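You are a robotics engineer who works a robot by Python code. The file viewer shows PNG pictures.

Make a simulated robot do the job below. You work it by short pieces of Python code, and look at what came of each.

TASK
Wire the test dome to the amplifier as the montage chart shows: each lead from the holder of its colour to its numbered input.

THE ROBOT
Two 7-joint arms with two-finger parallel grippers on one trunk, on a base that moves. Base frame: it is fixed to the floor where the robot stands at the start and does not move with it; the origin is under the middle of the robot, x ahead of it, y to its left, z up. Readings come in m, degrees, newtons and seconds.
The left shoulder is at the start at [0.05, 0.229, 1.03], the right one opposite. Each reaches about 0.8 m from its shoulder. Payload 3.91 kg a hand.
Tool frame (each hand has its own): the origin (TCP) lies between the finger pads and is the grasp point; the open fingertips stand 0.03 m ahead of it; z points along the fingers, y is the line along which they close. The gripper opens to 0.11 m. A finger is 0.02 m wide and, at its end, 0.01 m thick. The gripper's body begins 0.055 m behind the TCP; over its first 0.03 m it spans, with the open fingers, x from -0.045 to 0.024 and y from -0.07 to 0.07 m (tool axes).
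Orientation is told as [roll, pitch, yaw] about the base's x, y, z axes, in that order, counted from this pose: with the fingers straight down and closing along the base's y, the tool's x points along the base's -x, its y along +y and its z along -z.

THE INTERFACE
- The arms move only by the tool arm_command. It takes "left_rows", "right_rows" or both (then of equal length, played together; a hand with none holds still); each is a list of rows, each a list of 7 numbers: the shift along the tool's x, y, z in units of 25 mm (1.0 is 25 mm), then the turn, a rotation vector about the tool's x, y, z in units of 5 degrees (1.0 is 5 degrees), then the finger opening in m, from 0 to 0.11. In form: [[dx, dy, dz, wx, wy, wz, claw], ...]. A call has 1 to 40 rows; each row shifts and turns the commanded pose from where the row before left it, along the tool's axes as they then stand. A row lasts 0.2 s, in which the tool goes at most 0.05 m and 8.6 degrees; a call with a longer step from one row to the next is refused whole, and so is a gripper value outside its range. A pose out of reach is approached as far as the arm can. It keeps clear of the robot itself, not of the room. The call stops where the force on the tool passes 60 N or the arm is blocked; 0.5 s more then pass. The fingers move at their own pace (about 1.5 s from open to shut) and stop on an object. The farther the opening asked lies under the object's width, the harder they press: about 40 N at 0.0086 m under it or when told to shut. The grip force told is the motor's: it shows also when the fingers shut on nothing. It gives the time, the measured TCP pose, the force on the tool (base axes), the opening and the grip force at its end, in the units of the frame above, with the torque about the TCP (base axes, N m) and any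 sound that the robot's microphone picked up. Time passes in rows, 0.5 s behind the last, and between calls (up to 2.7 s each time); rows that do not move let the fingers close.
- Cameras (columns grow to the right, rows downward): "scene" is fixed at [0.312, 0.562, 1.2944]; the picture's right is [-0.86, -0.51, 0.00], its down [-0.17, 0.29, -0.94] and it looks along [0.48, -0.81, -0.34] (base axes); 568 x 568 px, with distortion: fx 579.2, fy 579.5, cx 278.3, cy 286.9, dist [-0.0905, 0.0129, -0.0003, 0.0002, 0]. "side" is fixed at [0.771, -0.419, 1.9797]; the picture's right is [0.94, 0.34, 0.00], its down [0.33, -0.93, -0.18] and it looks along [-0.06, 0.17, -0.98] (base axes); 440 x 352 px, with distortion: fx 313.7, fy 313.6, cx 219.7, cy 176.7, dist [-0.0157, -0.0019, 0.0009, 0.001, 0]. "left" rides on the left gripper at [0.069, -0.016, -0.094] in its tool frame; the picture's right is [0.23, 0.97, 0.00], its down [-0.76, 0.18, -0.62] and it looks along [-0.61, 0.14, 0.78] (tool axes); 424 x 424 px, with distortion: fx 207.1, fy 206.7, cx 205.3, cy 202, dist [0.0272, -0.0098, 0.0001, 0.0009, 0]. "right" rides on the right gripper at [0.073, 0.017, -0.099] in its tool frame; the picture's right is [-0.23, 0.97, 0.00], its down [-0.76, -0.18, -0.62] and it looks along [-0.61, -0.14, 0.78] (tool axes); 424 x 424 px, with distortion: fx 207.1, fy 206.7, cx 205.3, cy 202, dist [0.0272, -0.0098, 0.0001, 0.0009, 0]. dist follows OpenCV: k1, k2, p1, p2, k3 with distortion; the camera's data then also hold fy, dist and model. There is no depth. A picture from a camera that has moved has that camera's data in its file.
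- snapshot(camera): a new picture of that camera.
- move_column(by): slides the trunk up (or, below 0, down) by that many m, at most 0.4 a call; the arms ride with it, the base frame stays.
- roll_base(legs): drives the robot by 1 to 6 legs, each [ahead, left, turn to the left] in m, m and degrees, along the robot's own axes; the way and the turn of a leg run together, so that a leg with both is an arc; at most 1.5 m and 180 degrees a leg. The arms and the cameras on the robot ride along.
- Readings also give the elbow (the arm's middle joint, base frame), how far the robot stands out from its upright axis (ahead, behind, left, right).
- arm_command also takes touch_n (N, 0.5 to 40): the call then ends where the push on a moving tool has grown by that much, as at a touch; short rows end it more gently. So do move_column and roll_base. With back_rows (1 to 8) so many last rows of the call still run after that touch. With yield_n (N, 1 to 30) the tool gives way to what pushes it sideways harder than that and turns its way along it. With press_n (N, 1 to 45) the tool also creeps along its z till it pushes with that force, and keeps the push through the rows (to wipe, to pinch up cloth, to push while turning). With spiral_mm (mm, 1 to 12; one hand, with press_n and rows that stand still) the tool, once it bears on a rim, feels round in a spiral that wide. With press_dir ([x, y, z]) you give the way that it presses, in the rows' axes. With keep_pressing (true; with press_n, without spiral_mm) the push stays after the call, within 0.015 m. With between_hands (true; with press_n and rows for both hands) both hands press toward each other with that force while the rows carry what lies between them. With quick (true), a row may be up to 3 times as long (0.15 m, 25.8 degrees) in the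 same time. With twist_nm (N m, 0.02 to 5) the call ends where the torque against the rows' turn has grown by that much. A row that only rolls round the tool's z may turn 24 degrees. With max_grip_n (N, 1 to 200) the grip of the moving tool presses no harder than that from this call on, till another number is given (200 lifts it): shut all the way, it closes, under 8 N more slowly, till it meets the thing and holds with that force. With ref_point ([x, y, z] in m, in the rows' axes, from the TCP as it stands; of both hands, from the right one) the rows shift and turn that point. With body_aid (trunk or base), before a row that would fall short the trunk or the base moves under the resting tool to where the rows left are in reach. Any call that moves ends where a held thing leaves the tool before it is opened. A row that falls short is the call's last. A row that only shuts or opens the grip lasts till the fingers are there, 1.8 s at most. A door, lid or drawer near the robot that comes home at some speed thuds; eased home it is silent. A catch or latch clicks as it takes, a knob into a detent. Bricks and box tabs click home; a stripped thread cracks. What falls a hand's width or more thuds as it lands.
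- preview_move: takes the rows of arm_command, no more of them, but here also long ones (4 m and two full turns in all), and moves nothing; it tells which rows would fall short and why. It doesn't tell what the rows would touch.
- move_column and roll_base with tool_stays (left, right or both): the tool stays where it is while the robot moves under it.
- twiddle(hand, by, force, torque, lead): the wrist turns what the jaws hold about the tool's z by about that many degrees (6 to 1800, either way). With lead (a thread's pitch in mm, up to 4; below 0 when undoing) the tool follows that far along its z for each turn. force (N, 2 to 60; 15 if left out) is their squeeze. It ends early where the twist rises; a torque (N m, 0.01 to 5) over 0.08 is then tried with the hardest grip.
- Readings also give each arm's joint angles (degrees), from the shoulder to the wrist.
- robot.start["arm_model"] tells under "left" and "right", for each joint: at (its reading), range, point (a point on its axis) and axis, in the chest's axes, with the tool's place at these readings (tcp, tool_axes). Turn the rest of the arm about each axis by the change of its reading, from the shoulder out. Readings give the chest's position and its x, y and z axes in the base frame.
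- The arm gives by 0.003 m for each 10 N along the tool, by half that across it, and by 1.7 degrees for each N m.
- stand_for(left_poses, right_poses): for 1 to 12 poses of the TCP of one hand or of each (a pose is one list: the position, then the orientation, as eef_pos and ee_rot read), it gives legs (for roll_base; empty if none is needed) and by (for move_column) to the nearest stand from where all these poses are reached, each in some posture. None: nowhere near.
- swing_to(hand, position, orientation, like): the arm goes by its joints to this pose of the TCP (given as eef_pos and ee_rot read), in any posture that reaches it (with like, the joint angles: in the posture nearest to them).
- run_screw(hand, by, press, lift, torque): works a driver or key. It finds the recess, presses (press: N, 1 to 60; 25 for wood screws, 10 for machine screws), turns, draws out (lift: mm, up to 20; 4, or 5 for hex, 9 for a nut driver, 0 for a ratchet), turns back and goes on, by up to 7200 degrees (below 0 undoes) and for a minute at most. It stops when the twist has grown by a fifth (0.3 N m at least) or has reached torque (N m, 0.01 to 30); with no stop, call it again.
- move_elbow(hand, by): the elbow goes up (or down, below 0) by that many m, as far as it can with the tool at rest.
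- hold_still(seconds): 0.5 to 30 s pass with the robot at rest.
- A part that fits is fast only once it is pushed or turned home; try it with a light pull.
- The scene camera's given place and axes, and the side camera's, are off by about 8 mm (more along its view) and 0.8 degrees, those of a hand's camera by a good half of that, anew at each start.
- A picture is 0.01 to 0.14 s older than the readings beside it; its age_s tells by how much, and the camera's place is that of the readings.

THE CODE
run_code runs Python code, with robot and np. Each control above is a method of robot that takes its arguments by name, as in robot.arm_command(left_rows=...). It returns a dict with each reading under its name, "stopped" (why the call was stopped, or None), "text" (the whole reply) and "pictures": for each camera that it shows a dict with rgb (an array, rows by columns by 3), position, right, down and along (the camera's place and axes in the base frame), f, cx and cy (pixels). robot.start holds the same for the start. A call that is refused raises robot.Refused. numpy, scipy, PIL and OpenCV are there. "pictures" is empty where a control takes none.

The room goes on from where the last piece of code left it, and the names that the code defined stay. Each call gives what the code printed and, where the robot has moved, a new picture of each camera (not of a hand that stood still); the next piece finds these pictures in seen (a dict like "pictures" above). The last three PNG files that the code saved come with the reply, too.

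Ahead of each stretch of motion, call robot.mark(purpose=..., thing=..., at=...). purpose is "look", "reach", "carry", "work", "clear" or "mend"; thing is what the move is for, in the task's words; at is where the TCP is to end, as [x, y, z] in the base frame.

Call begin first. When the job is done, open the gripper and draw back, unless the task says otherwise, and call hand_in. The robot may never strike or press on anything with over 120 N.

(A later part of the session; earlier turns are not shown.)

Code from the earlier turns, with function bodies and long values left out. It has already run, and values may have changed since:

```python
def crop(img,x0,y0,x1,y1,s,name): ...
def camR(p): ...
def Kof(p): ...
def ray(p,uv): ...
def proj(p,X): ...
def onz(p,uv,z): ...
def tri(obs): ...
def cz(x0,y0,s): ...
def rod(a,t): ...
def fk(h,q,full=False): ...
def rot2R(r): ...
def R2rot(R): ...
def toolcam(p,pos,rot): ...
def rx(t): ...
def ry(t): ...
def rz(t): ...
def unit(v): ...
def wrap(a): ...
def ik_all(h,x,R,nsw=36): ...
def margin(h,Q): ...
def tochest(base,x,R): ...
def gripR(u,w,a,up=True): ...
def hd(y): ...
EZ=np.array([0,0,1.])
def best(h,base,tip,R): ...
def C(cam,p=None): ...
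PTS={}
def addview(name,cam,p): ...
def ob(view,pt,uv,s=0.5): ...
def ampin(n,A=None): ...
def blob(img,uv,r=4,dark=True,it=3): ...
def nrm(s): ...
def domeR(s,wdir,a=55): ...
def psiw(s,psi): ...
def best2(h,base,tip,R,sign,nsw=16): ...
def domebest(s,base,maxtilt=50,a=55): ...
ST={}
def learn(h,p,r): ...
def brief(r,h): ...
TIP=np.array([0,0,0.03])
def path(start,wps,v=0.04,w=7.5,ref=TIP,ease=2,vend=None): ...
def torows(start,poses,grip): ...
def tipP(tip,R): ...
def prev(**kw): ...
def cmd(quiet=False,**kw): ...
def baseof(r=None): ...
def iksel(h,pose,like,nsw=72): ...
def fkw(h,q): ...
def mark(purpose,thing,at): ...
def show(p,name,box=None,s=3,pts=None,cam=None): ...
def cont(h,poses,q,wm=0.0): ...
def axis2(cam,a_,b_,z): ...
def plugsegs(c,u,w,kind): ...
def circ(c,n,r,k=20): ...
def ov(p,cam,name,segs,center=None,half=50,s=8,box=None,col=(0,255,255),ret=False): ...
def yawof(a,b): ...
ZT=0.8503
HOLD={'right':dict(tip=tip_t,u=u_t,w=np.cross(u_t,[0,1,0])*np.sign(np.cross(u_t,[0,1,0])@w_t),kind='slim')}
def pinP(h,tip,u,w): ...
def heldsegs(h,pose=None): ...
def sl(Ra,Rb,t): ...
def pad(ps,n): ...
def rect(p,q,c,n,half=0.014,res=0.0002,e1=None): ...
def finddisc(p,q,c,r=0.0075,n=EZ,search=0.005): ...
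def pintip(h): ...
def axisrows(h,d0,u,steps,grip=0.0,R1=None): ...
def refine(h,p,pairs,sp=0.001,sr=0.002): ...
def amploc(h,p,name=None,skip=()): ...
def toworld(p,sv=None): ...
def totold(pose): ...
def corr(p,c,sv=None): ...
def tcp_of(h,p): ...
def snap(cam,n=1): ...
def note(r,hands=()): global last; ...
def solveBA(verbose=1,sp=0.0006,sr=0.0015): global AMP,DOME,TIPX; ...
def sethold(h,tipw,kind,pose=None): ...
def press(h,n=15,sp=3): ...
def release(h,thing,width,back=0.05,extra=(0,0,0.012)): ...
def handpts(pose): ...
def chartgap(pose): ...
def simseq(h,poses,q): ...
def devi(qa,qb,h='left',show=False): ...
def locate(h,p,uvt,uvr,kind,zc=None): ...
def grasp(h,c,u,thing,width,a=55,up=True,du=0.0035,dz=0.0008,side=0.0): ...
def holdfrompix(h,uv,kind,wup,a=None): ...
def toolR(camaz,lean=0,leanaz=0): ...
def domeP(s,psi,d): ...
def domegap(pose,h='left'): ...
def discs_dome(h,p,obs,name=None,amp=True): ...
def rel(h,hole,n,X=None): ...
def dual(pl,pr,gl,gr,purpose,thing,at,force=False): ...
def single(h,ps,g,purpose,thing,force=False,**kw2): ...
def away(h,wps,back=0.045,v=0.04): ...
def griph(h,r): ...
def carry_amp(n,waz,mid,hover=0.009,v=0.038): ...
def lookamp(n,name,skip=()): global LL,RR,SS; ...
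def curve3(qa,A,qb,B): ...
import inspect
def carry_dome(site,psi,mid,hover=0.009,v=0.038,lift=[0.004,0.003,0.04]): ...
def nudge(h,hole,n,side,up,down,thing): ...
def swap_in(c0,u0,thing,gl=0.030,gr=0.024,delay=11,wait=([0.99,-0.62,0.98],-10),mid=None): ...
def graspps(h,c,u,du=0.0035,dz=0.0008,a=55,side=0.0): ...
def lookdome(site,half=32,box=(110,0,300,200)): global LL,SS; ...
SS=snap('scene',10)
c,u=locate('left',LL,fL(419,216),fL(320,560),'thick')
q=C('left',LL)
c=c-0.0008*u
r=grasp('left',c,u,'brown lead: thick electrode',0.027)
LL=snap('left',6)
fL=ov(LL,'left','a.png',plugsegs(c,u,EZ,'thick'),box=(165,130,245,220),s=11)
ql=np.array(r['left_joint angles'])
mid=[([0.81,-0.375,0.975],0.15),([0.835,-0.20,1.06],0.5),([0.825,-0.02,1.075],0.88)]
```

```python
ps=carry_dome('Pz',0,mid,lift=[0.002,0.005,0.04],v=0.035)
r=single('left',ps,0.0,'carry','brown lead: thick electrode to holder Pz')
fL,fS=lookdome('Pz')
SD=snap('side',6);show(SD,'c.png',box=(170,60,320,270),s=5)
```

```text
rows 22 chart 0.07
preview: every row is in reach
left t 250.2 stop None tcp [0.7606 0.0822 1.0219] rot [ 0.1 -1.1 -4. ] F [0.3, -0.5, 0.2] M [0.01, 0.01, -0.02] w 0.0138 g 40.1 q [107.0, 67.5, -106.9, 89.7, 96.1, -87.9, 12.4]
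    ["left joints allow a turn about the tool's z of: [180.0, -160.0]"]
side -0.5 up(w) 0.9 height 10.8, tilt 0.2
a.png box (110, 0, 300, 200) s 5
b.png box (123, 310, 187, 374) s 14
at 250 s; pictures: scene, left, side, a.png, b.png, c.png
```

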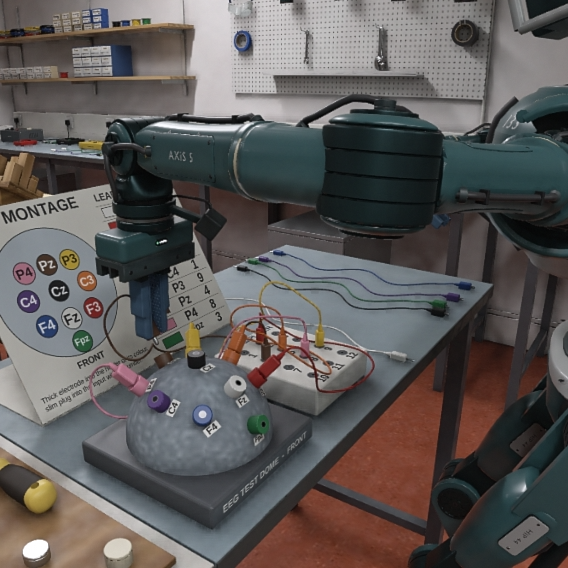

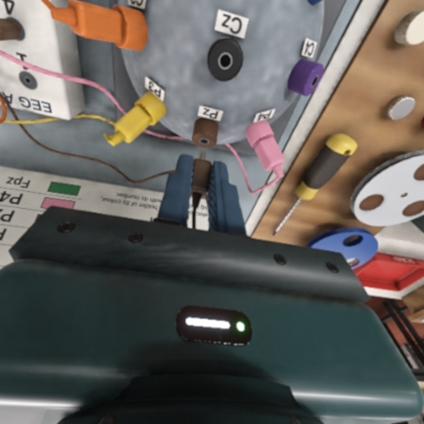

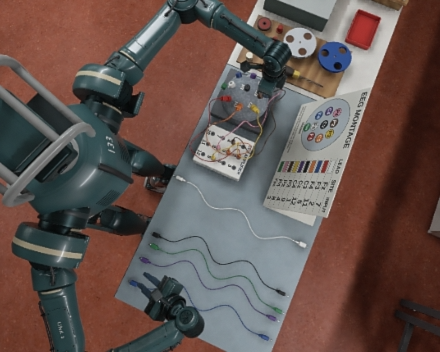

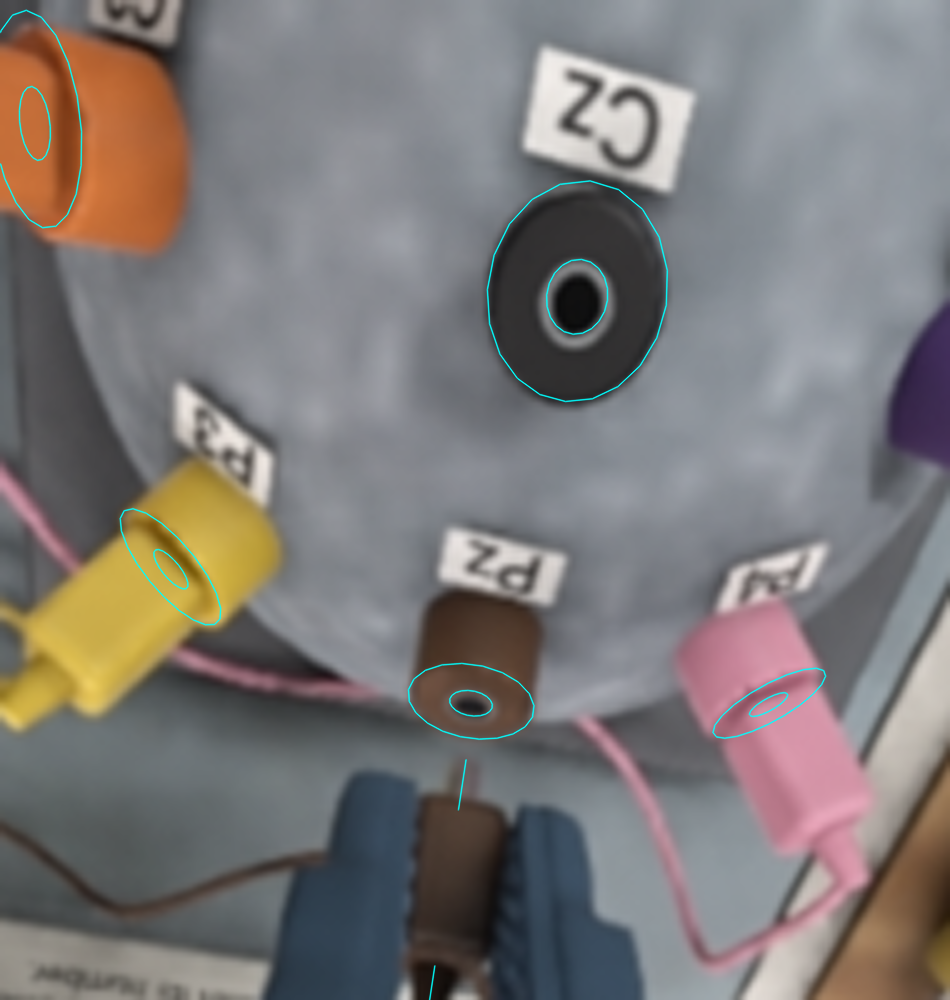

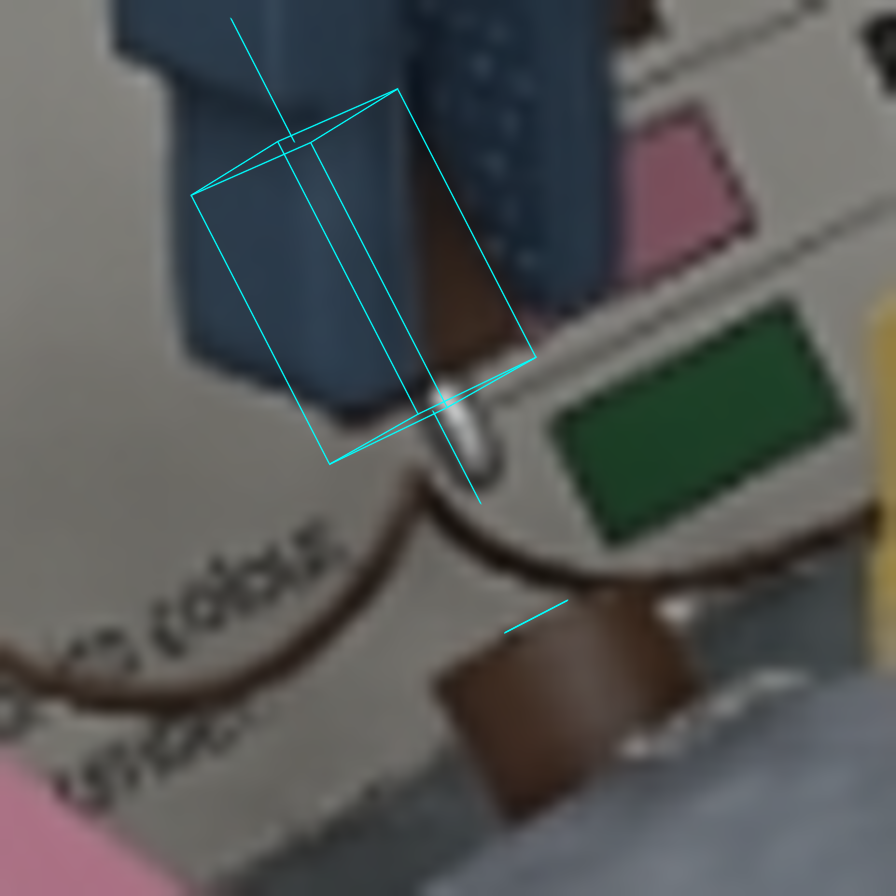

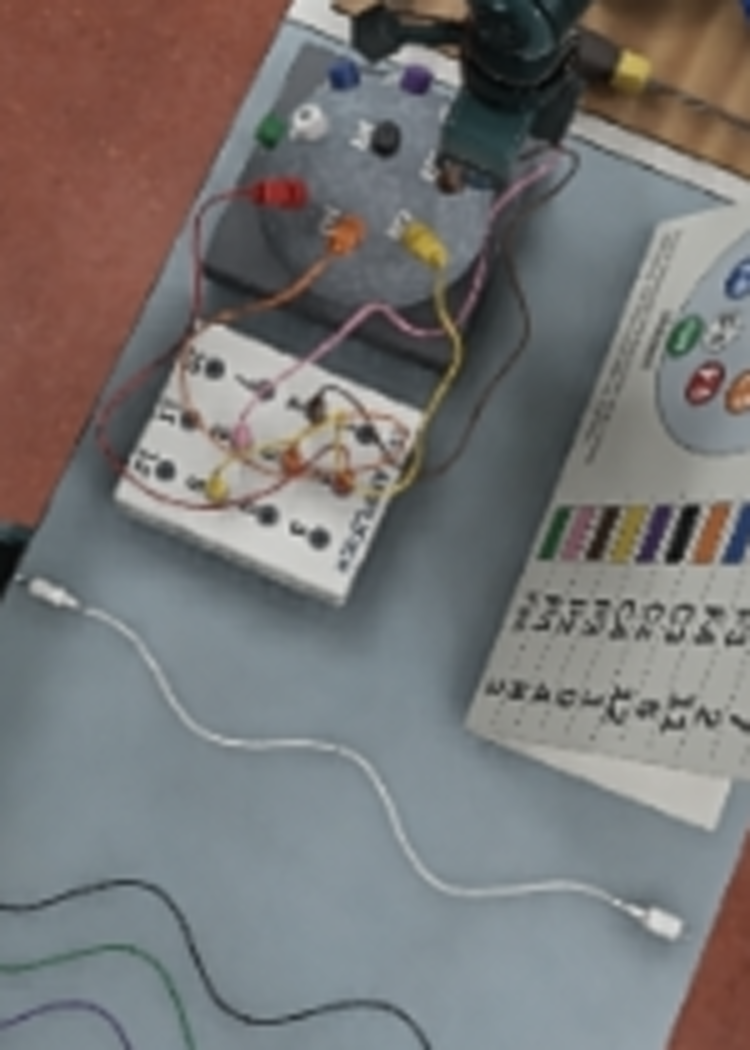

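```python
p2=discs_dome('left',LL,{'Cz':fL(576,304),'Pz':fL(471,706)},amp=True)
print(rel('left',PTS['Pz'],nrm('Pz')))
fS=ov(SS,'scene','b.png',heldsegs('left')+circ(PTS['Pz'],nrm('Pz'),0.003)+circ(PTS['Pz'],nrm('Pz'),0.0103),center=PTS['Pz']+0.015*nrm('Pz'),half=30,s=16)
def pxmm(h,P,n,s=16):
    x,R=ST[h];w=R@HOLD[h]['w'];sd=np.cross(w,-n);q=C('scene',SS);print('px per mm: side',(proj(q,P+0.001*sd)-proj(q,P))*s,'up',(proj(q,P+0.001*w)-proj(q,P))*s,'n',(proj(q,P+0.001*n)-proj(q,P))*s)
pxmm('left',PTS['Pz'],nrm('Pz'))
```

```text
discs [1] corr [ 0.  -0.2 -0.7] [ 0.02 -0.03  0.01] rms 0.03
side -0.3 up(w) 1.7 height 10.7, tilt 0.2
b.png box (125, 312, 185, 372) s 16
px per mm: side [[ 9.4695 -4.8745]] up [[ 7.336  -3.8716]] n [[ -6.0781 -11.8142]]
at 250 s; pictures: b.png
```

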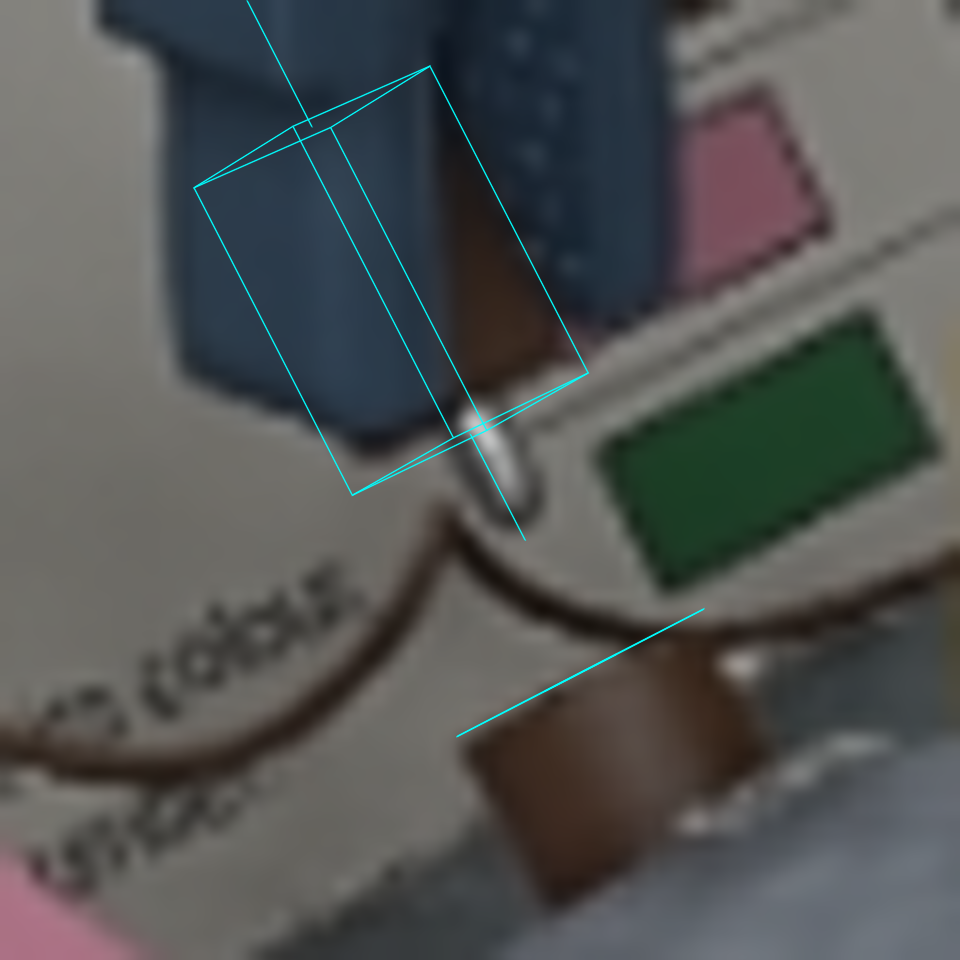

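```python
r=nudge('left',PTS['Pz'],nrm('Pz'),0.3,-2.4,5.0,'brown lead: thick electrode into holder Pz')
r=press('left',15,3)
print(rel('left',PTS['Pz'],nrm('Pz')))
SS=snap('scene',6);SD=snap('side',6)
cws=np.array([0.566,-0.272,ZT+0.0055]);uws=hd(180)
ov(SS,'scene','b.png',plugsegs(cws,uws,EZ,'slim'),center=cws,half=30,s=12)
show(SS,'c.png',box=(60,260,400,440),s=3)
```

```text
left t 251.0 stop None tcp [0.759  0.0824 1.0171] rot [ 0.  -1.1 -3.8] F [0.3, 0.6, -0.1] M [0.03, 0.04, -0.02] w 0.0137 g 39.2 q [106.4, 67.8, -106.9, 89.9, 95.8, -87.2, 12.5]
    ["left joints allow a turn about the tool's z of: [180.0, -160.0]"]
side -0.5 up(w) -0.4 height 5.9, tilt 0.2
left t 254.9 stop stopped in row 2 (left hand): it sank and bears again, or is held from two sides; the commanded pose is now the measured one tcp [0.7509 0.0831 1.0019] rot [ 0.1 -3.4 -3.6] F [-2.2, -0.8, 2.5] M [-0.05, 0.12, 0.03] w 0.0137 g 40.2 q [104.8, 71.0, -106.6, 94.1, 93.7, -83.9, 13.9]
    ["left joints allow a turn about the tool's z of: [180.0, -150.0]", 'the left tool went since the first touch: [-0.0042, 0.0003, -0.0042]', 'heard: snap', 'stopped in row 2 (left hand): it sank and bears again, or is held from two sides; the commanded pose is now the measured one']
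side -0.6 up(w) -3.7 height -10.4, tilt 2.1
b.png box (368, 326, 428, 386) s 12
at 255 s; pictures: scene, left, side, b.png, c.png
```

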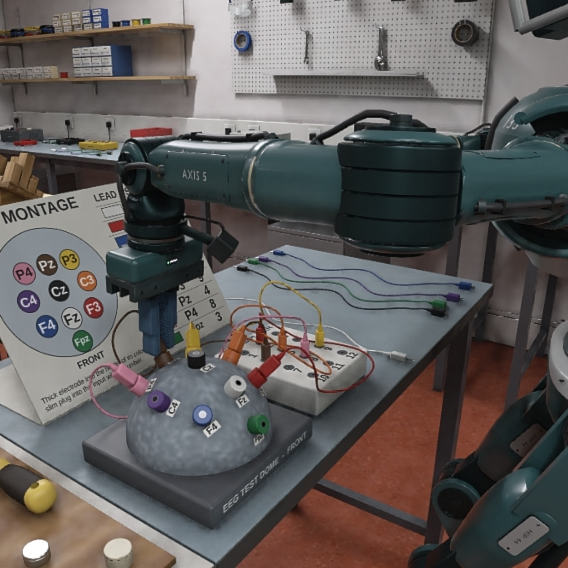

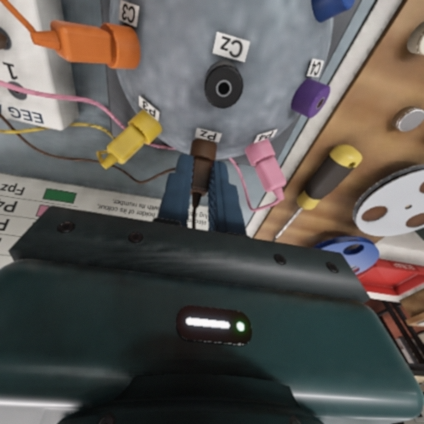

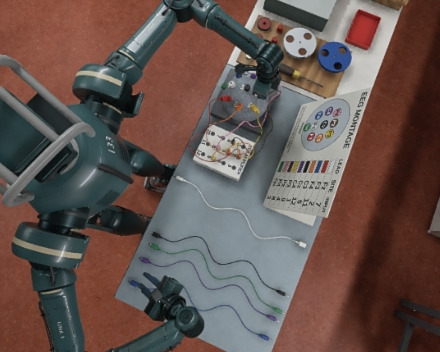

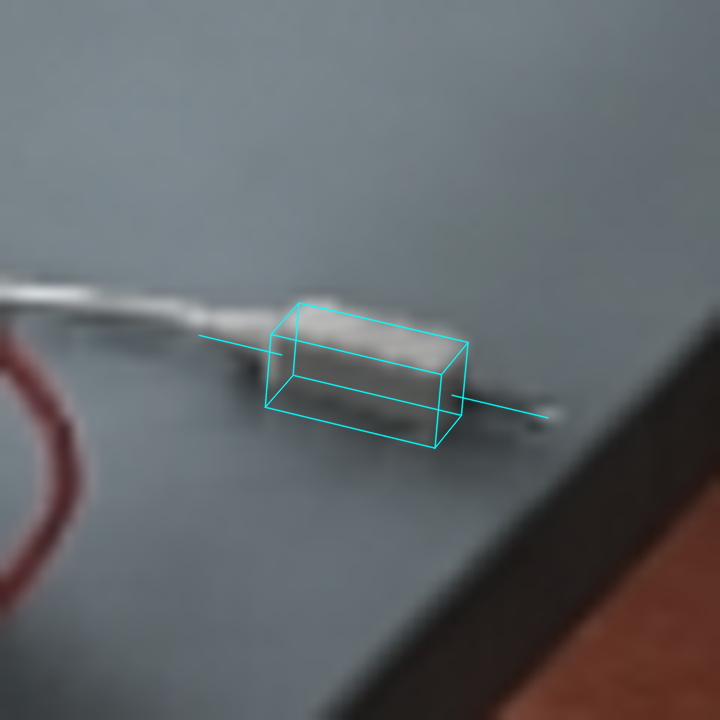

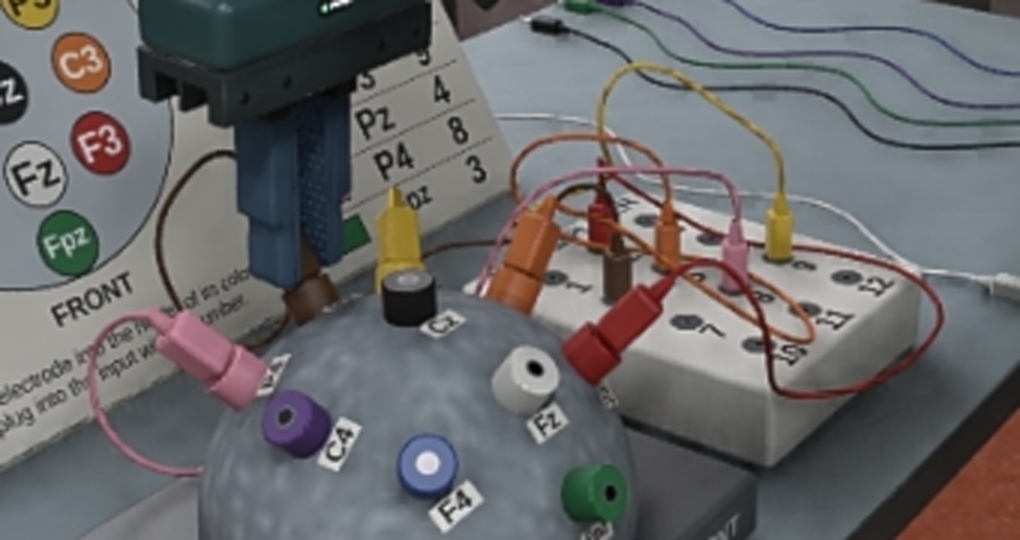

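```python
ql=np.array(r['left_joint angles']);print(ql)
cw,uw=np.array([1.058,-0.346,ZT+0.007]),hd(0)
Ra=ST['left'][1];H=cw-0.01*uw+[0,0,0.034]
HOLD['left']=dict(tip=np.array([0.0084,0,0.0455]),u=np.array([0.5736,0,0.8192]),w=np.array([0.8192,0,-0.5736]),kind='thick')
for yw in (0,10):
  Rb=gripR(hd(yw),EZ,55)
  for azs in ([135,75],[225,290]):
    pl=away('left',[tipP([0.78,-0.10,1.10],toolR(azs[0],10,azs[0])),tipP([0.88,-0.33,1.05],toolR(azs[1],30,azs[1])),tipP(H+[-0.02,-0.02,0.05],Rb),tipP(H,Rb)],back=0.055)
    a=simseq('left',pl[::2]+[pl[-1]],ql);print(yw,azs,len(pl),a,round(min(chartgap(p) for p in pl),3))
    if a[1] is not None:
        for psi in (-60,-30,0,30,60):
            Pe=domeP('Fz',psi,0.009)
            p2_=path(pl[-1],[tipP([0.93,-0.39,1.0],sl(Rb,Pe[1],0.2)),tipP([0.70,-0.25,1.13],sl(Rb,Pe[1],0.6)),tipP([0.59,-0.02,1.1],sl(Rb,Pe[1],0.95)),domeP('Fz',psi,0.05),Pe])
            print('    psi',psi,simseq('left',p2_[::2]+[p2_[-1]],a[1]))
```

```text
[ 104.8   71.  -106.6   94.1   93.7  -83.9   13.9]
0 [135, 75] 30 (9, array([  79.,   -3., -107.,   47.,   33.,  -44.,  -98.]), 22) 0.026
    psi -60 (-5, array([  34.,  -19.,   40.,  142.,  133.,  110., -134.]), 230)
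    psi -30 (-7, array([   7.,  111.,  -14.,  130.,   85.,  -76., -173.]), 55)
    psi 0 (7, array([ 115.,   95., -108.,  118.,   91.,  -96., -164.]), 28)
    psi 30 (8, array([  81.,   99.,  -78.,  109.,  109.,  -86., -153.]), 25)
    psi 60 (4, array([  91.,  105.,  -92.,  105.,  122.,  -79., -141.]), 22)
0 [225, 290] 30 (-17, array([  81.,   -4., -111.,   47., -144.,   43.,   84.]), 167) 0.026
    psi -60 (-5, array([  28.,  100.,  -34.,  142., -122.,   88.,   -8.]), 85)
    psi -30 (3, array([ 118.,   93., -113.,  130., -105.,   99.,    2.]), 20)
    psi 0 (7, array([ 115.,   95., -108.,  118.,  -89.,   96.,   16.]), 28)
    psi 30 (8, array([ 81.,  99., -78., 109., -71.,  86.,  27.]), 41)
    psi 60 (4, array([ 91., 105., -92., 105., -58.,  79.,  39.]), 20)
10 [135, 75] 29 (8, array([ 74., -10., -95.,  38.,  25., -53., -99.]), 22) 0.038
    psi -60 (-5, array([  34.,  -19.,   40.,  142.,  133.,  110., -134.]), 226)
    psi -30 (-7, array([   7.,  111.,  -14.,  130.,   85.,  -76., -173.]), 49)
    psi 0 (7, array([ 115.,   95., -108.,  118.,   91.,  -96., -164.]), 26)
    psi 30 (8, array([  81.,   99.,  -78.,  109.,  109.,  -86., -153.]), 23)
    psi 60 (4, array([  91.,  105.,  -92.,  105.,  122.,  -79., -141.]), 23)
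10 [225, 290] 31 (-11, array([  77.,  -10., -104.,   38., -148.,   52.,   85.]), 181) 0.038
    psi -60 (-5, array([  28.,  100.,  -34.,  142., -122.,   88.,   -8.]), 95)
    psi -30 (3, array([ 118.,   93., -113.,  130., -105.,   99.,    2.]), 20)
    psi 0 (7, array([ 115.,   95., -108.,  118.,  -89.,   96.,   16.]), 26)
    psi 30 (8, array([ 81.,  99., -78., 109., -71.,  86.,  27.]), 23)
    psi 60 (4, array([ 91., 105., -92., 105., -58.,  79.,  39.]), 23)
at 255 s; pictures: none, as the robot has not moved
```

```python
print(baseof())
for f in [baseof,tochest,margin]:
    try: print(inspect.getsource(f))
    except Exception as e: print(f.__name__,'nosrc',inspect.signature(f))
print(r['trunk travel left (down, up)'],r['stands out'],r['robot x, y, heading'],r['chest position'])
am=robot.start['arm_model']['left'];print(type(am),am.keys() if isinstance(am,dict) else len(am))
print([j['range'] for j in am['joints']] if 'joints' in am else am)
print([j['range'] for j in robot.start['arm_model']['right']['joints']] if 'joints' in am else '')
print([ampin(i).round(3) for i in (1,3,7,11,12)])
```

```text
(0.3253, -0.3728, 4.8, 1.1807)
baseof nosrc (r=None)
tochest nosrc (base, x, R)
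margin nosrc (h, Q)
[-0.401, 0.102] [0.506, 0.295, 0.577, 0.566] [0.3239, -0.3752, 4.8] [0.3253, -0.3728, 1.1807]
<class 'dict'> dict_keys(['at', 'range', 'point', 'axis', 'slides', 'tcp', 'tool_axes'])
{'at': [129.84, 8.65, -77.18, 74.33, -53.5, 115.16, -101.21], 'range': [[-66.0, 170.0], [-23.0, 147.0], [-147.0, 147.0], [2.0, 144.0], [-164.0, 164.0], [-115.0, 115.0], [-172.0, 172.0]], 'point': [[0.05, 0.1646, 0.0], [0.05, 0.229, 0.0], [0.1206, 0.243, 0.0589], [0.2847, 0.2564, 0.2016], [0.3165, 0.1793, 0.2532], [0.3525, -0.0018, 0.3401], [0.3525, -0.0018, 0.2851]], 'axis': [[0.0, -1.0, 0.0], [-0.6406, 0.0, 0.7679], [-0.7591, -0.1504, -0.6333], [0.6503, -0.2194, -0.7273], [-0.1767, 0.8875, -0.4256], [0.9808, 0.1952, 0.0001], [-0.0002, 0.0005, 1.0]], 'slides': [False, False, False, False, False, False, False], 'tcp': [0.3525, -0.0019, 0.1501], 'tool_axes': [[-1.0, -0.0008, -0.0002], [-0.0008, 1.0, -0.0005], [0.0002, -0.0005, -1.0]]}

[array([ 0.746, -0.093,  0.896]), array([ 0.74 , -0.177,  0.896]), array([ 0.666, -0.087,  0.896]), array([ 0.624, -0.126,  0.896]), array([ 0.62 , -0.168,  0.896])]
at 255 s; pictures: none, as the robot has not moved
```

```python
HS=dict(tip=np.array([0.0102,0,0.051]),u=np.array([0.5736,0,0.8192]),w=np.array([0.8192,0,-0.5736]),kind='slim')
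HT=dict(tip=np.array([0.0084,0,0.0455]),u=np.array([0.5736,0,0.8192]),w=np.array([0.8192,0,-0.5736]),kind='thick')
HOLD['left']=dict(HT);HOLD['right']=dict(HS)
def mg(h,base,P,nsw=24):
    xc,Rc=tochest(base,*P);Q=ik_all(h,xc,Rc,nsw)
    if len(Q)==0: return -99
    Q=Q[Q[:,5]<0]
    return -99 if len(Q)==0 else margin(h,Q).max()
def pickP(x,y,yw,a=55): return tipP([x,y,ZT+0.009],gripR(hd(yw),EZ,a))
OPS={}
OPS['wT']=('left',{yw:pickP(1.058,-0.346,yw) for yw in (0,)})
OPS['kT']=('left',{yw:pickP(0.562,-0.491,yw) for yw in (180,195)})
OPS['gT']=('left',{yw:pickP(0.571,-0.53,yw) for yw in (180,195)})
OPS['pT']=('left',{yw:pickP(0.59,-0.52,yw) for yw in (230,)})
OPS['bT']=('left',{yw:pickP(0.57,-0.58,yw) for yw in (250,)})
for s in ('Fz','Cz','Fpz','C4','F4'): OPS[s]=('left',{p:domeP(s,p,0.0) for p in (-90,-60,-30,0,30,60,90)})
OPS['wS']=('right',{yw:pickP(0.566,-0.272,yw) for yw in (175,)})
OPS['kS']=('right',{0:pickP(1.04,-0.527,-5)});OPS['bS']=('right',{0:pickP(1.03,-0.682,-5)})
for i in (7,12,3,1,11): OPS['in%d'%i]=('right',{az:pinP('right',ampin(i),-EZ,hd(az)) for az in (-95,-138,-170)})
def stand_tab(base,keys=None):
    out={}
    for k,(h,o) in OPS.items():
        if keys and k not in keys: continue
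        m={p:mg(h,base,P) for p,P in o.items()};b=max(m,key=m.get);out[k]=(b,round(m[b]))
    return out
import time;t0=time.time()
B0=baseof()
for d in [(0,0,0,0),(-0.06,0,0,0),(0,0,0,0.08),(0,0,0,-0.08),(0,-0.08,0,0),(-0.06,-0.08,0,0),(-0.06,0,-12,0),(-0.06,0,12,0)]:
    b=tuple(np.add(B0,d));print(d,' '.join('%s %d(%d)'%(k,v[1],v[0]) for k,v in stand_tab(b).items()))
print(time.time()-t0)
```

```text
(0, 0, 0, 0) wT 15(0) kT 17(195) gT 9(195) pT 31(230) bT 28(250) Fz 34(90) Cz 40(-60) Fpz 29(90) C4 44(-30) F4 41(0) wS 26(175) kS 54(0) bS 58(0) in7 16(-95) in12 29(-95) in3 33(-95) in1 17(-95) in11 22(-95)
(-0.06, 0, 0, 0) wT -99(0) kT 11(195) gT -1(195) pT 26(230) bT 26(250) Fz 36(90) Cz 40(-30) Fpz 32(90) C4 48(-60) F4 44(0) wS 21(175) kS 44(0) bS 51(0) in7 16(-95) in12 31(-95) in3 31(-95) in1 13(-95) in11 24(-95)
(0, 0, 0, 0.08) wT -99(0) kT 13(195) gT 3(195) pT 28(230) bT 27(250) Fz 31(90) Cz 41(-60) Fpz 28(60) C4 48(-30) F4 43(0) wS 22(175) kS 48(0) bS 62(0) in7 16(-95) in12 30(-95) in3 31(-95) in1 15(-95) in11 23(-95)
(0, 0, 0, -0.08) wT 21(0) kT 19(195) gT 11(195) pT 32(230) bT 22(250) Fz 33(90) Cz 35(-60) Fpz 28(90) C4 39(-60) F4 37(0) wS 28(175) kS 56(0) bS 52(0) in7 16(-95) in12 29(-95) in3 33(-95) in1 17(-95) in11 21(-95)
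(0, -0.08, 0, 0) wT 30(0) kT 32(195) gT 24(195) pT 45(230) bT 35(250) Fz 33(30) Cz 44(-30) Fpz 30(90) C4 44(-30) F4 40(0) wS 10(175) kS 42(0) bS 62(0) in7 0(-95) in12 15(-95) in3 18(-95) in1 -1(-95) in11 7(-95)
(-0.06, -0.08, 0, 0) wT -99(0) kT 25(195) gT 18(195) pT 40(230) bT 40(250) Fz 32(90) Cz 46(-30) Fpz 32(90) C4 38(-60) F4 49(-30) wS 2(175) kS 31(0) bS 55(0) in7 -1(-95) in12 17(-95) in3 15(-95) in1 -12(-138) in11 8(-95)
(-0.06, 0, -12, 0) wT 25(0) kT 29(195) gT 21(195) pT 43(230) bT 34(250) Fz 33(30) Cz 37(-60) Fpz 33(90) C4 43(-30) F4 39(0) wS 2(175) kS -99(0) bS 27(0) in7 1(-95) in12 18(-95) in3 13(-95) in1 -7(-138) in11 10(-95)
(-0.06, 0, 12, 0) wT -99(0) kT -14(195) gT -99(180) pT 10(230) bT 13(250) Fz 43(90) Cz 49(-30) Fpz 25(90) C4 44(-60) F4 43(-30) wS 31(175) kS 65(0) bS 63(0) in7 32(-95) in12 31(-95) in3 48(-95) in1 32(-95) in11 37(-95)
2.3909366130828857
at 255 s; pictures: none, as the robot has not moved
```

```python
Rb=gripR(hd(3),EZ,55);H=cw-0.012*uw+[0,0,0.034]
pl=away('left',[tipP([0.79,-0.10,1.10],toolR(130,8,130)),tipP([0.90,-0.33,1.04],toolR(55,30,45)),tipP(H+[-0.025,-0.02,0.045],Rb),tipP(H,Rb)],back=0.055)
qq=cont('left',pl[::2]+[pl[-1]],ql);print(np.array(qq).round());print([round(margin('left',q[None])[0]) for q in qq],[round(chartgap(p),3) for p in pl])
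for psi in (60,75,90,105):
  for mids in ([([0.93,-0.39,1.0],0.15),([0.74,-0.27,1.12],0.55),([0.63,-0.03,1.10],0.95)],):
    Pe=domeP('Fz',psi,0.009)
    p2_=path(pl[-1],[tipP(p,sl(Rb,Pe[1],t)) for p,t in mids]+[domeP('Fz',psi,0.05),Pe])
    q2=cont('left',p2_[::2]+[p2_[-1]],qq[-1]);print(psi,[round(margin('left',q[None])[0]) for q in q2],q2[-1].round(),Pe[1][:,2].round(2))
prev(left_rows=torows(ST['left'],pl,0.028));
```

```text
[[ 105.   71. -106.   94.   93.  -84.   14.]
 [ 113.   71. -110.   94.   97.  -88.   14.]
 [ 115.   66. -106.   92.   99.  -97.    5.]
 [ 126.   53. -117.   91.  109.  -95.   -2.]
 [ 125.   40. -117.   88.  115.  -95.   -9.]
 [ 125.   29. -118.   85.  115.  -94.  -18.]
 [ 121.   19. -114.   81.  110.  -94.  -25.]
 [ 117.    9. -111.   76.  104.  -94.  -35.]
 [ 114.    1. -111.   69.   98.  -92.  -47.]
 [ 109.   -4. -109.   64.   88.  -90.  -60.]
 [ 105.   -6. -109.   65.   77.  -84.  -69.]
 [  98.   -5. -107.   65.   61.  -78.  -77.]
 [  93.   -4. -110.   63.   50.  -65.  -85.]
 [  86.   -5. -113.   54.   40.  -51.  -91.]
 [  80.   -5. -110.   46.   36.  -46.  -94.]
 [  78.   -5. -106.   46.   33.  -47.  -97.]]
[31, 27, 18, 20, 20, 21, 21, 21, 23, 19, 17, 18, 19, 18, 18, 18] [np.float64(0.177), np.float64(0.184), np.float64(0.199), np.float64(0.211), np.float64(0.214), np.float64(0.212), np.float64(0.208), np.float64(0.202), np.float64(0.194), np.float64(0.184), np.float64(0.175), np.float64(0.164), np.float64(0.152), np.float64(0.139), np.float64(0.126), np.float64(0.115), np.float64(0.104), np.float64(0.099), np.float64(0.097), np.float64(0.096), np.float64(0.085), np.float64(0.073), np.float64(0.065), np.float64(0.066), np.float64(0.075), np.float64(0.055), np.float64(0.042), np.float64(0.033), np.float64(0.029)]
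60 [19, 22, 27, 34, 30, 24, 14, 11, 13, 21, 29, 29, 28, 28] [  76.  105.  -81.  105.  125.  -75. -144.] [ 0.22 -0.51 -0.83]
75 [19, 22, 27, 34, 28, 21, 12, 8, 10, 19, 25, 21, 22, 22] [  53.  110.  -70.  104.  142.  -64. -146.] [ 0.33 -0.57 -0.75]
90 [19, 23, 28, 32, 25, 19, 8, 4, 7, 16, 26, 29, 27, 27] [  87.  112.  -97.  105.  137.  -65. -131.] [ 0.45 -0.6  -0.66]
105 [19, 23, 28, 33, 26, 16, 5, 0, 3, 12, 23, 23, 28, 28] [ 104.  119. -109.  108.  134.  -63. -120.] [ 0.57 -0.59 -0.58]
preview: every row is in reach
at 255 s; pictures: scene, side
```

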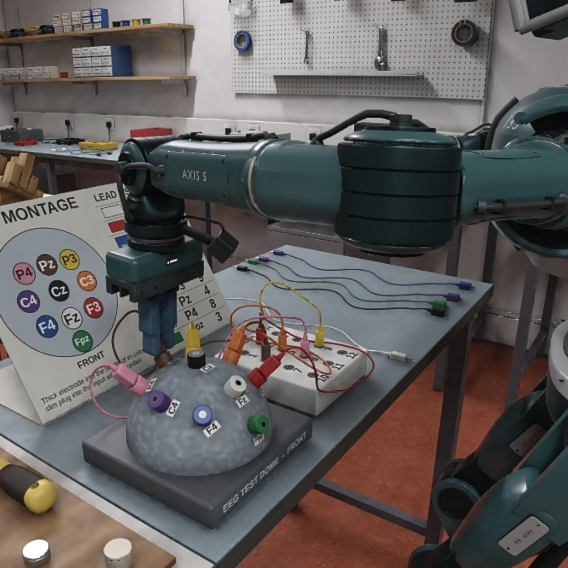

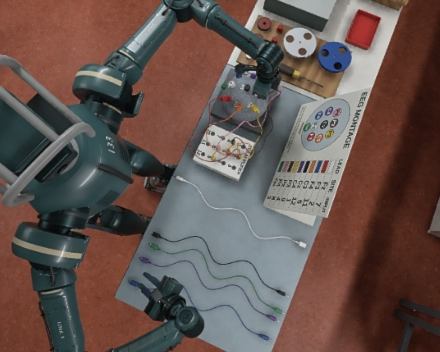

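```python
r=single('left',pl,0.028,'reach','white lead: thick electrode')
LL=snap('left',6)
fL=ov(LL,'left','a.png',plugsegs(cw,uw,EZ,'thick'),box=(150,120,270,240),s=8)
print(r['left_elbow'])
```

```text
rows 29 chart 0.029
preview: every row is in reach
left t 261.4 stop None tcp [ 1.0179 -0.3482  0.9109] rot [  -0.3   55.1 -177.3] F [0.3, 0.2, 0.2] M [-0.02, -0.01, 0.02] w 0.0278 g 0.1 q [86.1, -7.0, -122.8, 48.3, 43.8, -43.4, -87.2]
    ["left joints allow a turn about the tool's z of: [90.0, -310.0]"]
a.png box (150, 120, 270, 240) s 8
[0.6675, -0.1681, 1.1483]
at 261 s; pictures: scene, left, side, a.png
```

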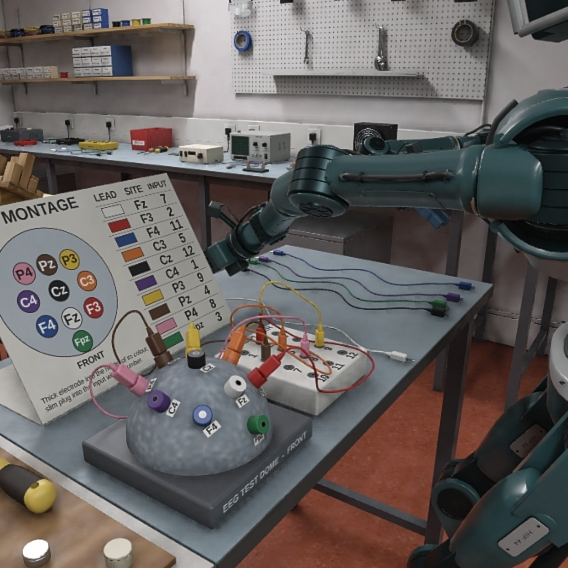

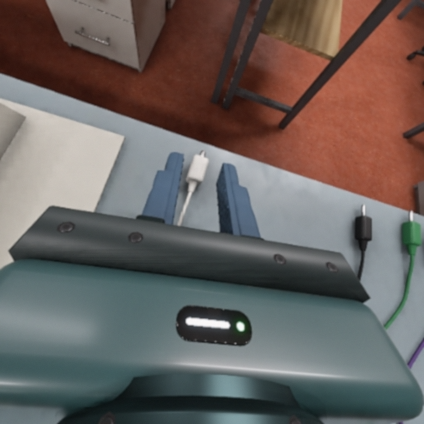

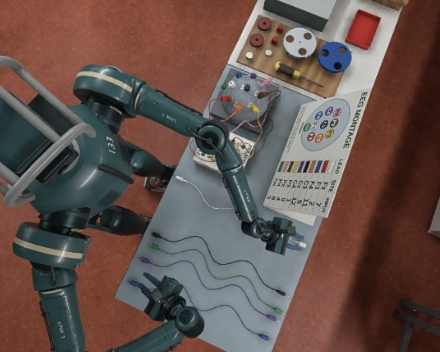

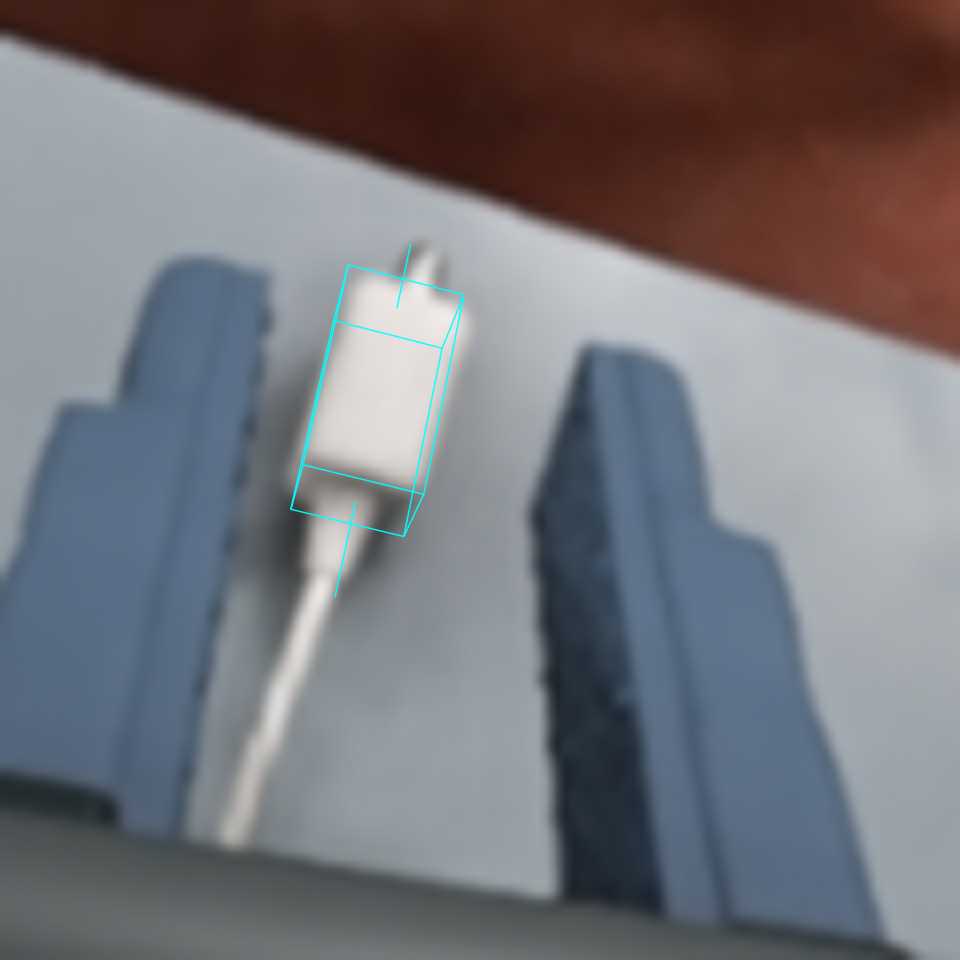

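```python
c,u=locate('left',LL,fL(428,241),fL(324,578),'thick')
ps,T=graspps('left',c,hd(1));prev(left_rows=torows(ST['left'],ps,0.028));print(min(chartgap(p) for p in ps))
r=grasp('left',c,hd(1),'white lead: thick electrode',0.028)
hh=griph('left',r)
LL=snap('left',6)
fL=ov(LL,'left','a.png',plugsegs(c,u,EZ,'thick'),box=(165,130,245,220),s=11)
```

```text
centre [ 1.0594 -0.3464  0.8573] yaw -4.6 length 46.3 of 47.0
preview: every row is in reach
0.026573825183104888
left t 263.9 stop None tcp [ 1.0405 -0.3458  0.8763] rot [  -0.2   55.  -179.2] F [-0.4, -0.4, 0.9] M [-0.02, 0.0, 0.01] w 0.0138 g 39.7 q [76.5, -12.4, -118.7, 28.5, 44.5, -33.9, -99.3]
    ["left joints allow a turn about the tool's z of: [80.0, -300.0]"]
tip-T [ 2.2  0.9 -0.2]
tip heights 8.8 8.8
a.png box (165, 130, 245, 220) s 11
at 264 s; pictures: scene, left, side, a.png
```

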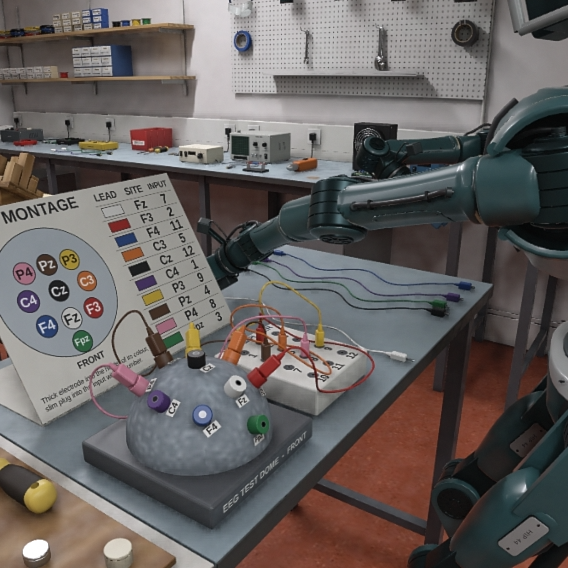

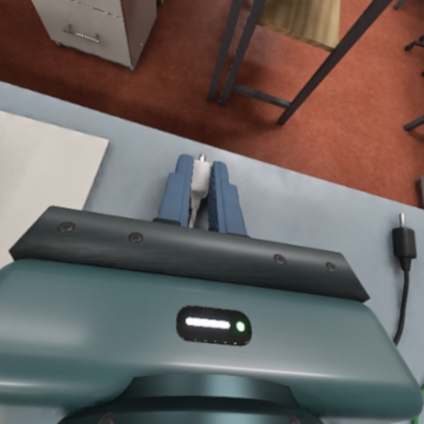

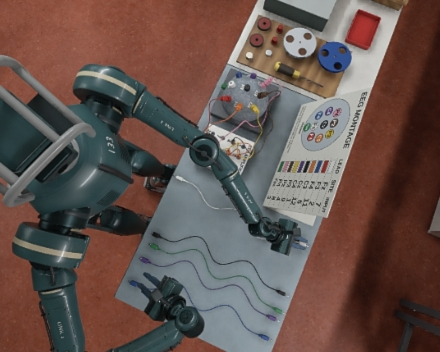

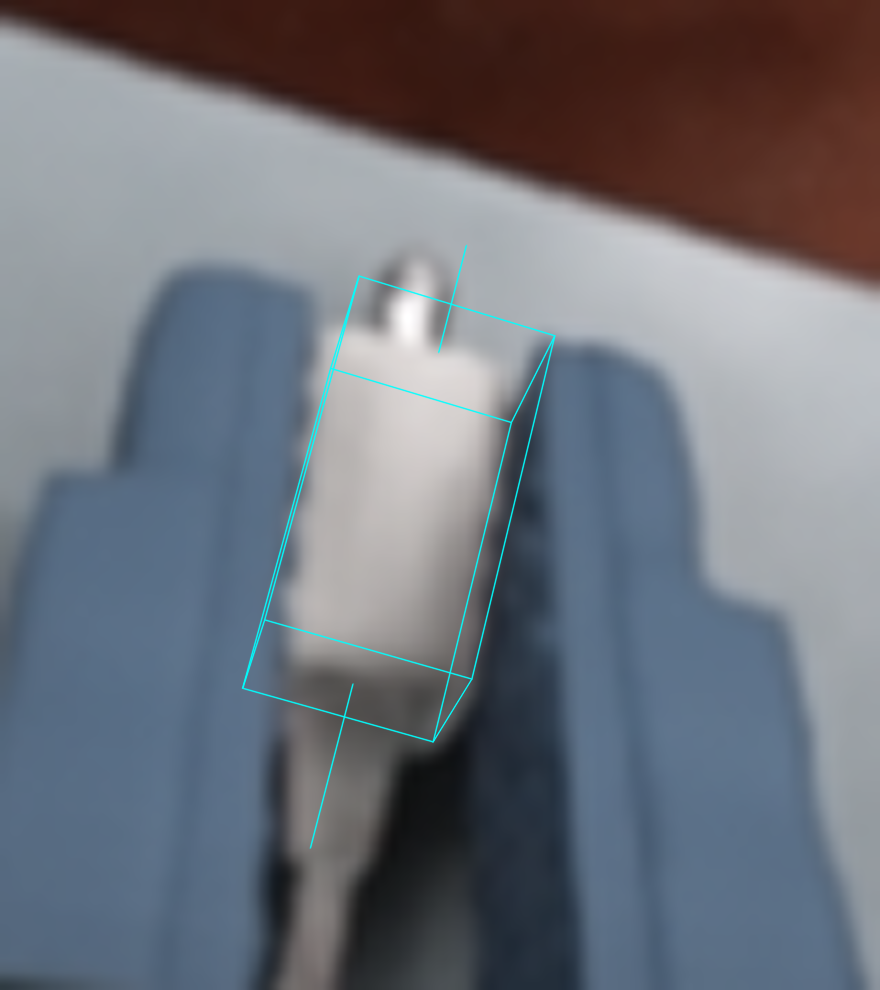

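```python
holdfrompix('left',fL(419,255),'thick',-0.0012)
ql=np.array(r['left_joint angles']);x,Ra=ST['left'];T0=x+Ra@TIP
res=[]
for psi in (60,80):
  Pe=domeP('Fz',psi,0.009);Rb=Pe[1]
  for (y1,z1,t1),(x2,z2,t2) in [((-0.27,1.12,0.3),(0.64,1.10,0.8)),((-0.25,1.09,0.25),(0.64,1.09,0.7)),((-0.22,1.10,0.2),(0.65,1.09,0.6))]:
    wps=[tipP(T0+[-0.016,-0.012,0.04],Ra),tipP([0.92,-0.37,1.01],sl(Ra,Rb,0.08)),tipP([0.76,y1,z1],sl(Ra,Rb,t1)),tipP([x2,-0.04,z2],sl(Ra,Rb,t2)),domeP('Fz',psi,0.05),Pe]
    ps=path(ST['left'],wps,v=0.036)
    q2=cont('left',ps[::2]+[ps[-1]],ql);print(psi,len(ps),[round(margin('left',q[None])[0]) for q in q2],q2[-1].round(),round(min(chartgap(p) for p in ps),3));res.append(ps)
```

```text
hold tip [ 7.2 -0.3 42.4] along 14.2 up -1.2 u [ 0.5729 -0.      0.8196]
60 28 [13, 20, 27, 32, 34, 29, 19, 11, 7, 9, 16, 23, 28, 31, 31] [  91.  104.  -93.  104.  122.  -79. -141.] 0.03
60 27 [13, 20, 27, 32, 34, 25, 13, 5, 3, 6, 15, 26, 26, 26, 26] [  61.  105.  -70.  104.  129.  -72. -146.] 0.03
60 27 [13, 20, 27, 32, 34, 25, 14, 5, 2, 5, 14, 25, 29, 29, 29] [  76.  104.  -81.  104.  125.  -75. -143.] 0.03
80 28 [13, 20, 27, 32, 35, 28, 17, 8, 4, 6, 13, 22, 23, 26, 23] [ 137.  116. -124.  104.  114.  -87. -123.] 0.03
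80 28 [13, 20, 27, 32, 35, 26, 14, 5, 1, 3, 10, 19, 19, 23, 20] [ 143.  119. -127.  104.  111.  -90. -122.] 0.03
80 28 [13, 20, 27, 32, 34, 26, 15, 5, 1, 3, 10, 21, 23, 26, 23] [ 137.  116. -124.  104.  114.  -87. -123.] 0.03
at 264 s; pictures: none, as the robot has not moved
```

```python
res=[]
for psi in (55,70):
  Pe=domeP('Fz',psi,0.009);Rb=Pe[1]
  for lean in (10,20):
    R1=toolR(25,lean,0);R2=sl(toolR(40,lean,-30),Rb,0.5)
    wps=[tipP(T0+[-0.016,-0.012,0.04],Ra),tipP([0.91,-0.365,1.01],sl(Ra,R1,0.4)),tipP([0.75,-0.25,1.11],R1),tipP([0.635,-0.02,1.09],R2),domeP('Fz',psi,0.05),Pe]
    ps=path(ST['left'],wps,v=0.036)
    q2=cont('left',ps[::2]+[ps[-1]],ql);print(psi,len(ps),[round(margin('left',q[None])[0]) for q in q2],q2[-1].round(),round(min(chartgap(p) for p in ps),3));res.append(ps)
print(np.array(q2).round())
```

```text
55 28 [13, 20, 25, 29, 27, 20, 20, 21, 23, 19, 20, 22, 23, 30, 31] [ 109.  104. -106.  105.  116.  -84. -141.] 0.03
55 28 [13, 20, 26, 30, 28, 22, 19, 20, 17, 15, 18, 21, 21, 26, 27] [ 124.  105. -117.  105.  113.  -88. -139.] 0.03
70 28 [13, 20, 25, 29, 27, 20, 20, 22, 22, 19, 12, 19, 19, 26, 23] [ 135.  112. -124.  104.  113.  -88. -130.] 0.03
70 28 [13, 20, 26, 30, 28, 22, 19, 21, 16, 14, 17, 24, 31, 36, 37] [ 103.  107. -103.  104.  123.  -77. -135.] 0.03
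[[  76.  -10. -110.   33.   38.  -38. -101.]
 [  82.   -3. -105.   52.   38.  -51.  -99.]
 [  88.    3. -100.   70.   44.  -65.  -96.]
 [  91.    7.  -94.   84.   50.  -77.  -91.]
 [  96.   12.  -89.   94.   60.  -87.  -87.]
 [ 100.   19.  -84.  104.   72.  -93.  -83.]
 [ 104.   29.  -81.  111.   84.  -96.  -80.]
 [ 106.   43.  -79.  121.   94.  -94.  -77.]
 [ 106.   61.  -79.  128.  100.  -89.  -81.]
 [ 106.   78.  -79.  130.  107.  -86.  -90.]
 [  98.   94.  -74.  127.  114.  -84. -102.]
 [  99.  105.  -80.  120.  119.  -84. -116.]
 [  98.  110.  -88.  110.  123.  -84. -129.]
 [ 100.  109.  -99.  105.  124.  -79. -135.]
 [ 103.  107. -103.  104.  123.  -77. -135.]]
at 264 s; pictures: none, as the robot has not moved
```

```python
r=single('left',res[0],0.0,'carry','white lead: thick electrode to holder Fz')
fL,fS=lookdome('Fz')
SD=snap('side',6);show(SD,'c.png',box=(150,60,300,270),s=5)
```

```text
rows 28 chart 0.03
preview: every row is in reach
left t 269.9 stop None tcp [0.6131 0.1052 1.0069] rot [  29.2  -11.1 -140.1] F [0.3, 0.9, -0.3] M [0.04, -0.02, 0.0] w 0.0138 g 39.8 q [100.5, 103.3, -99.7, 104.5, 117.6, -81.9, -142.4]
    ["left joints allow a turn about the tool's z of: [30.0, -320.0]"]
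side 2.4 up(w) -2.1 height 5.2, tilt 0.3
a.png box (110, 0, 300, 200) s 5
b.png box (212, 342, 276, 406) s 14
at 270 s; pictures: scene, left, side, a.png, b.png, c.png
```

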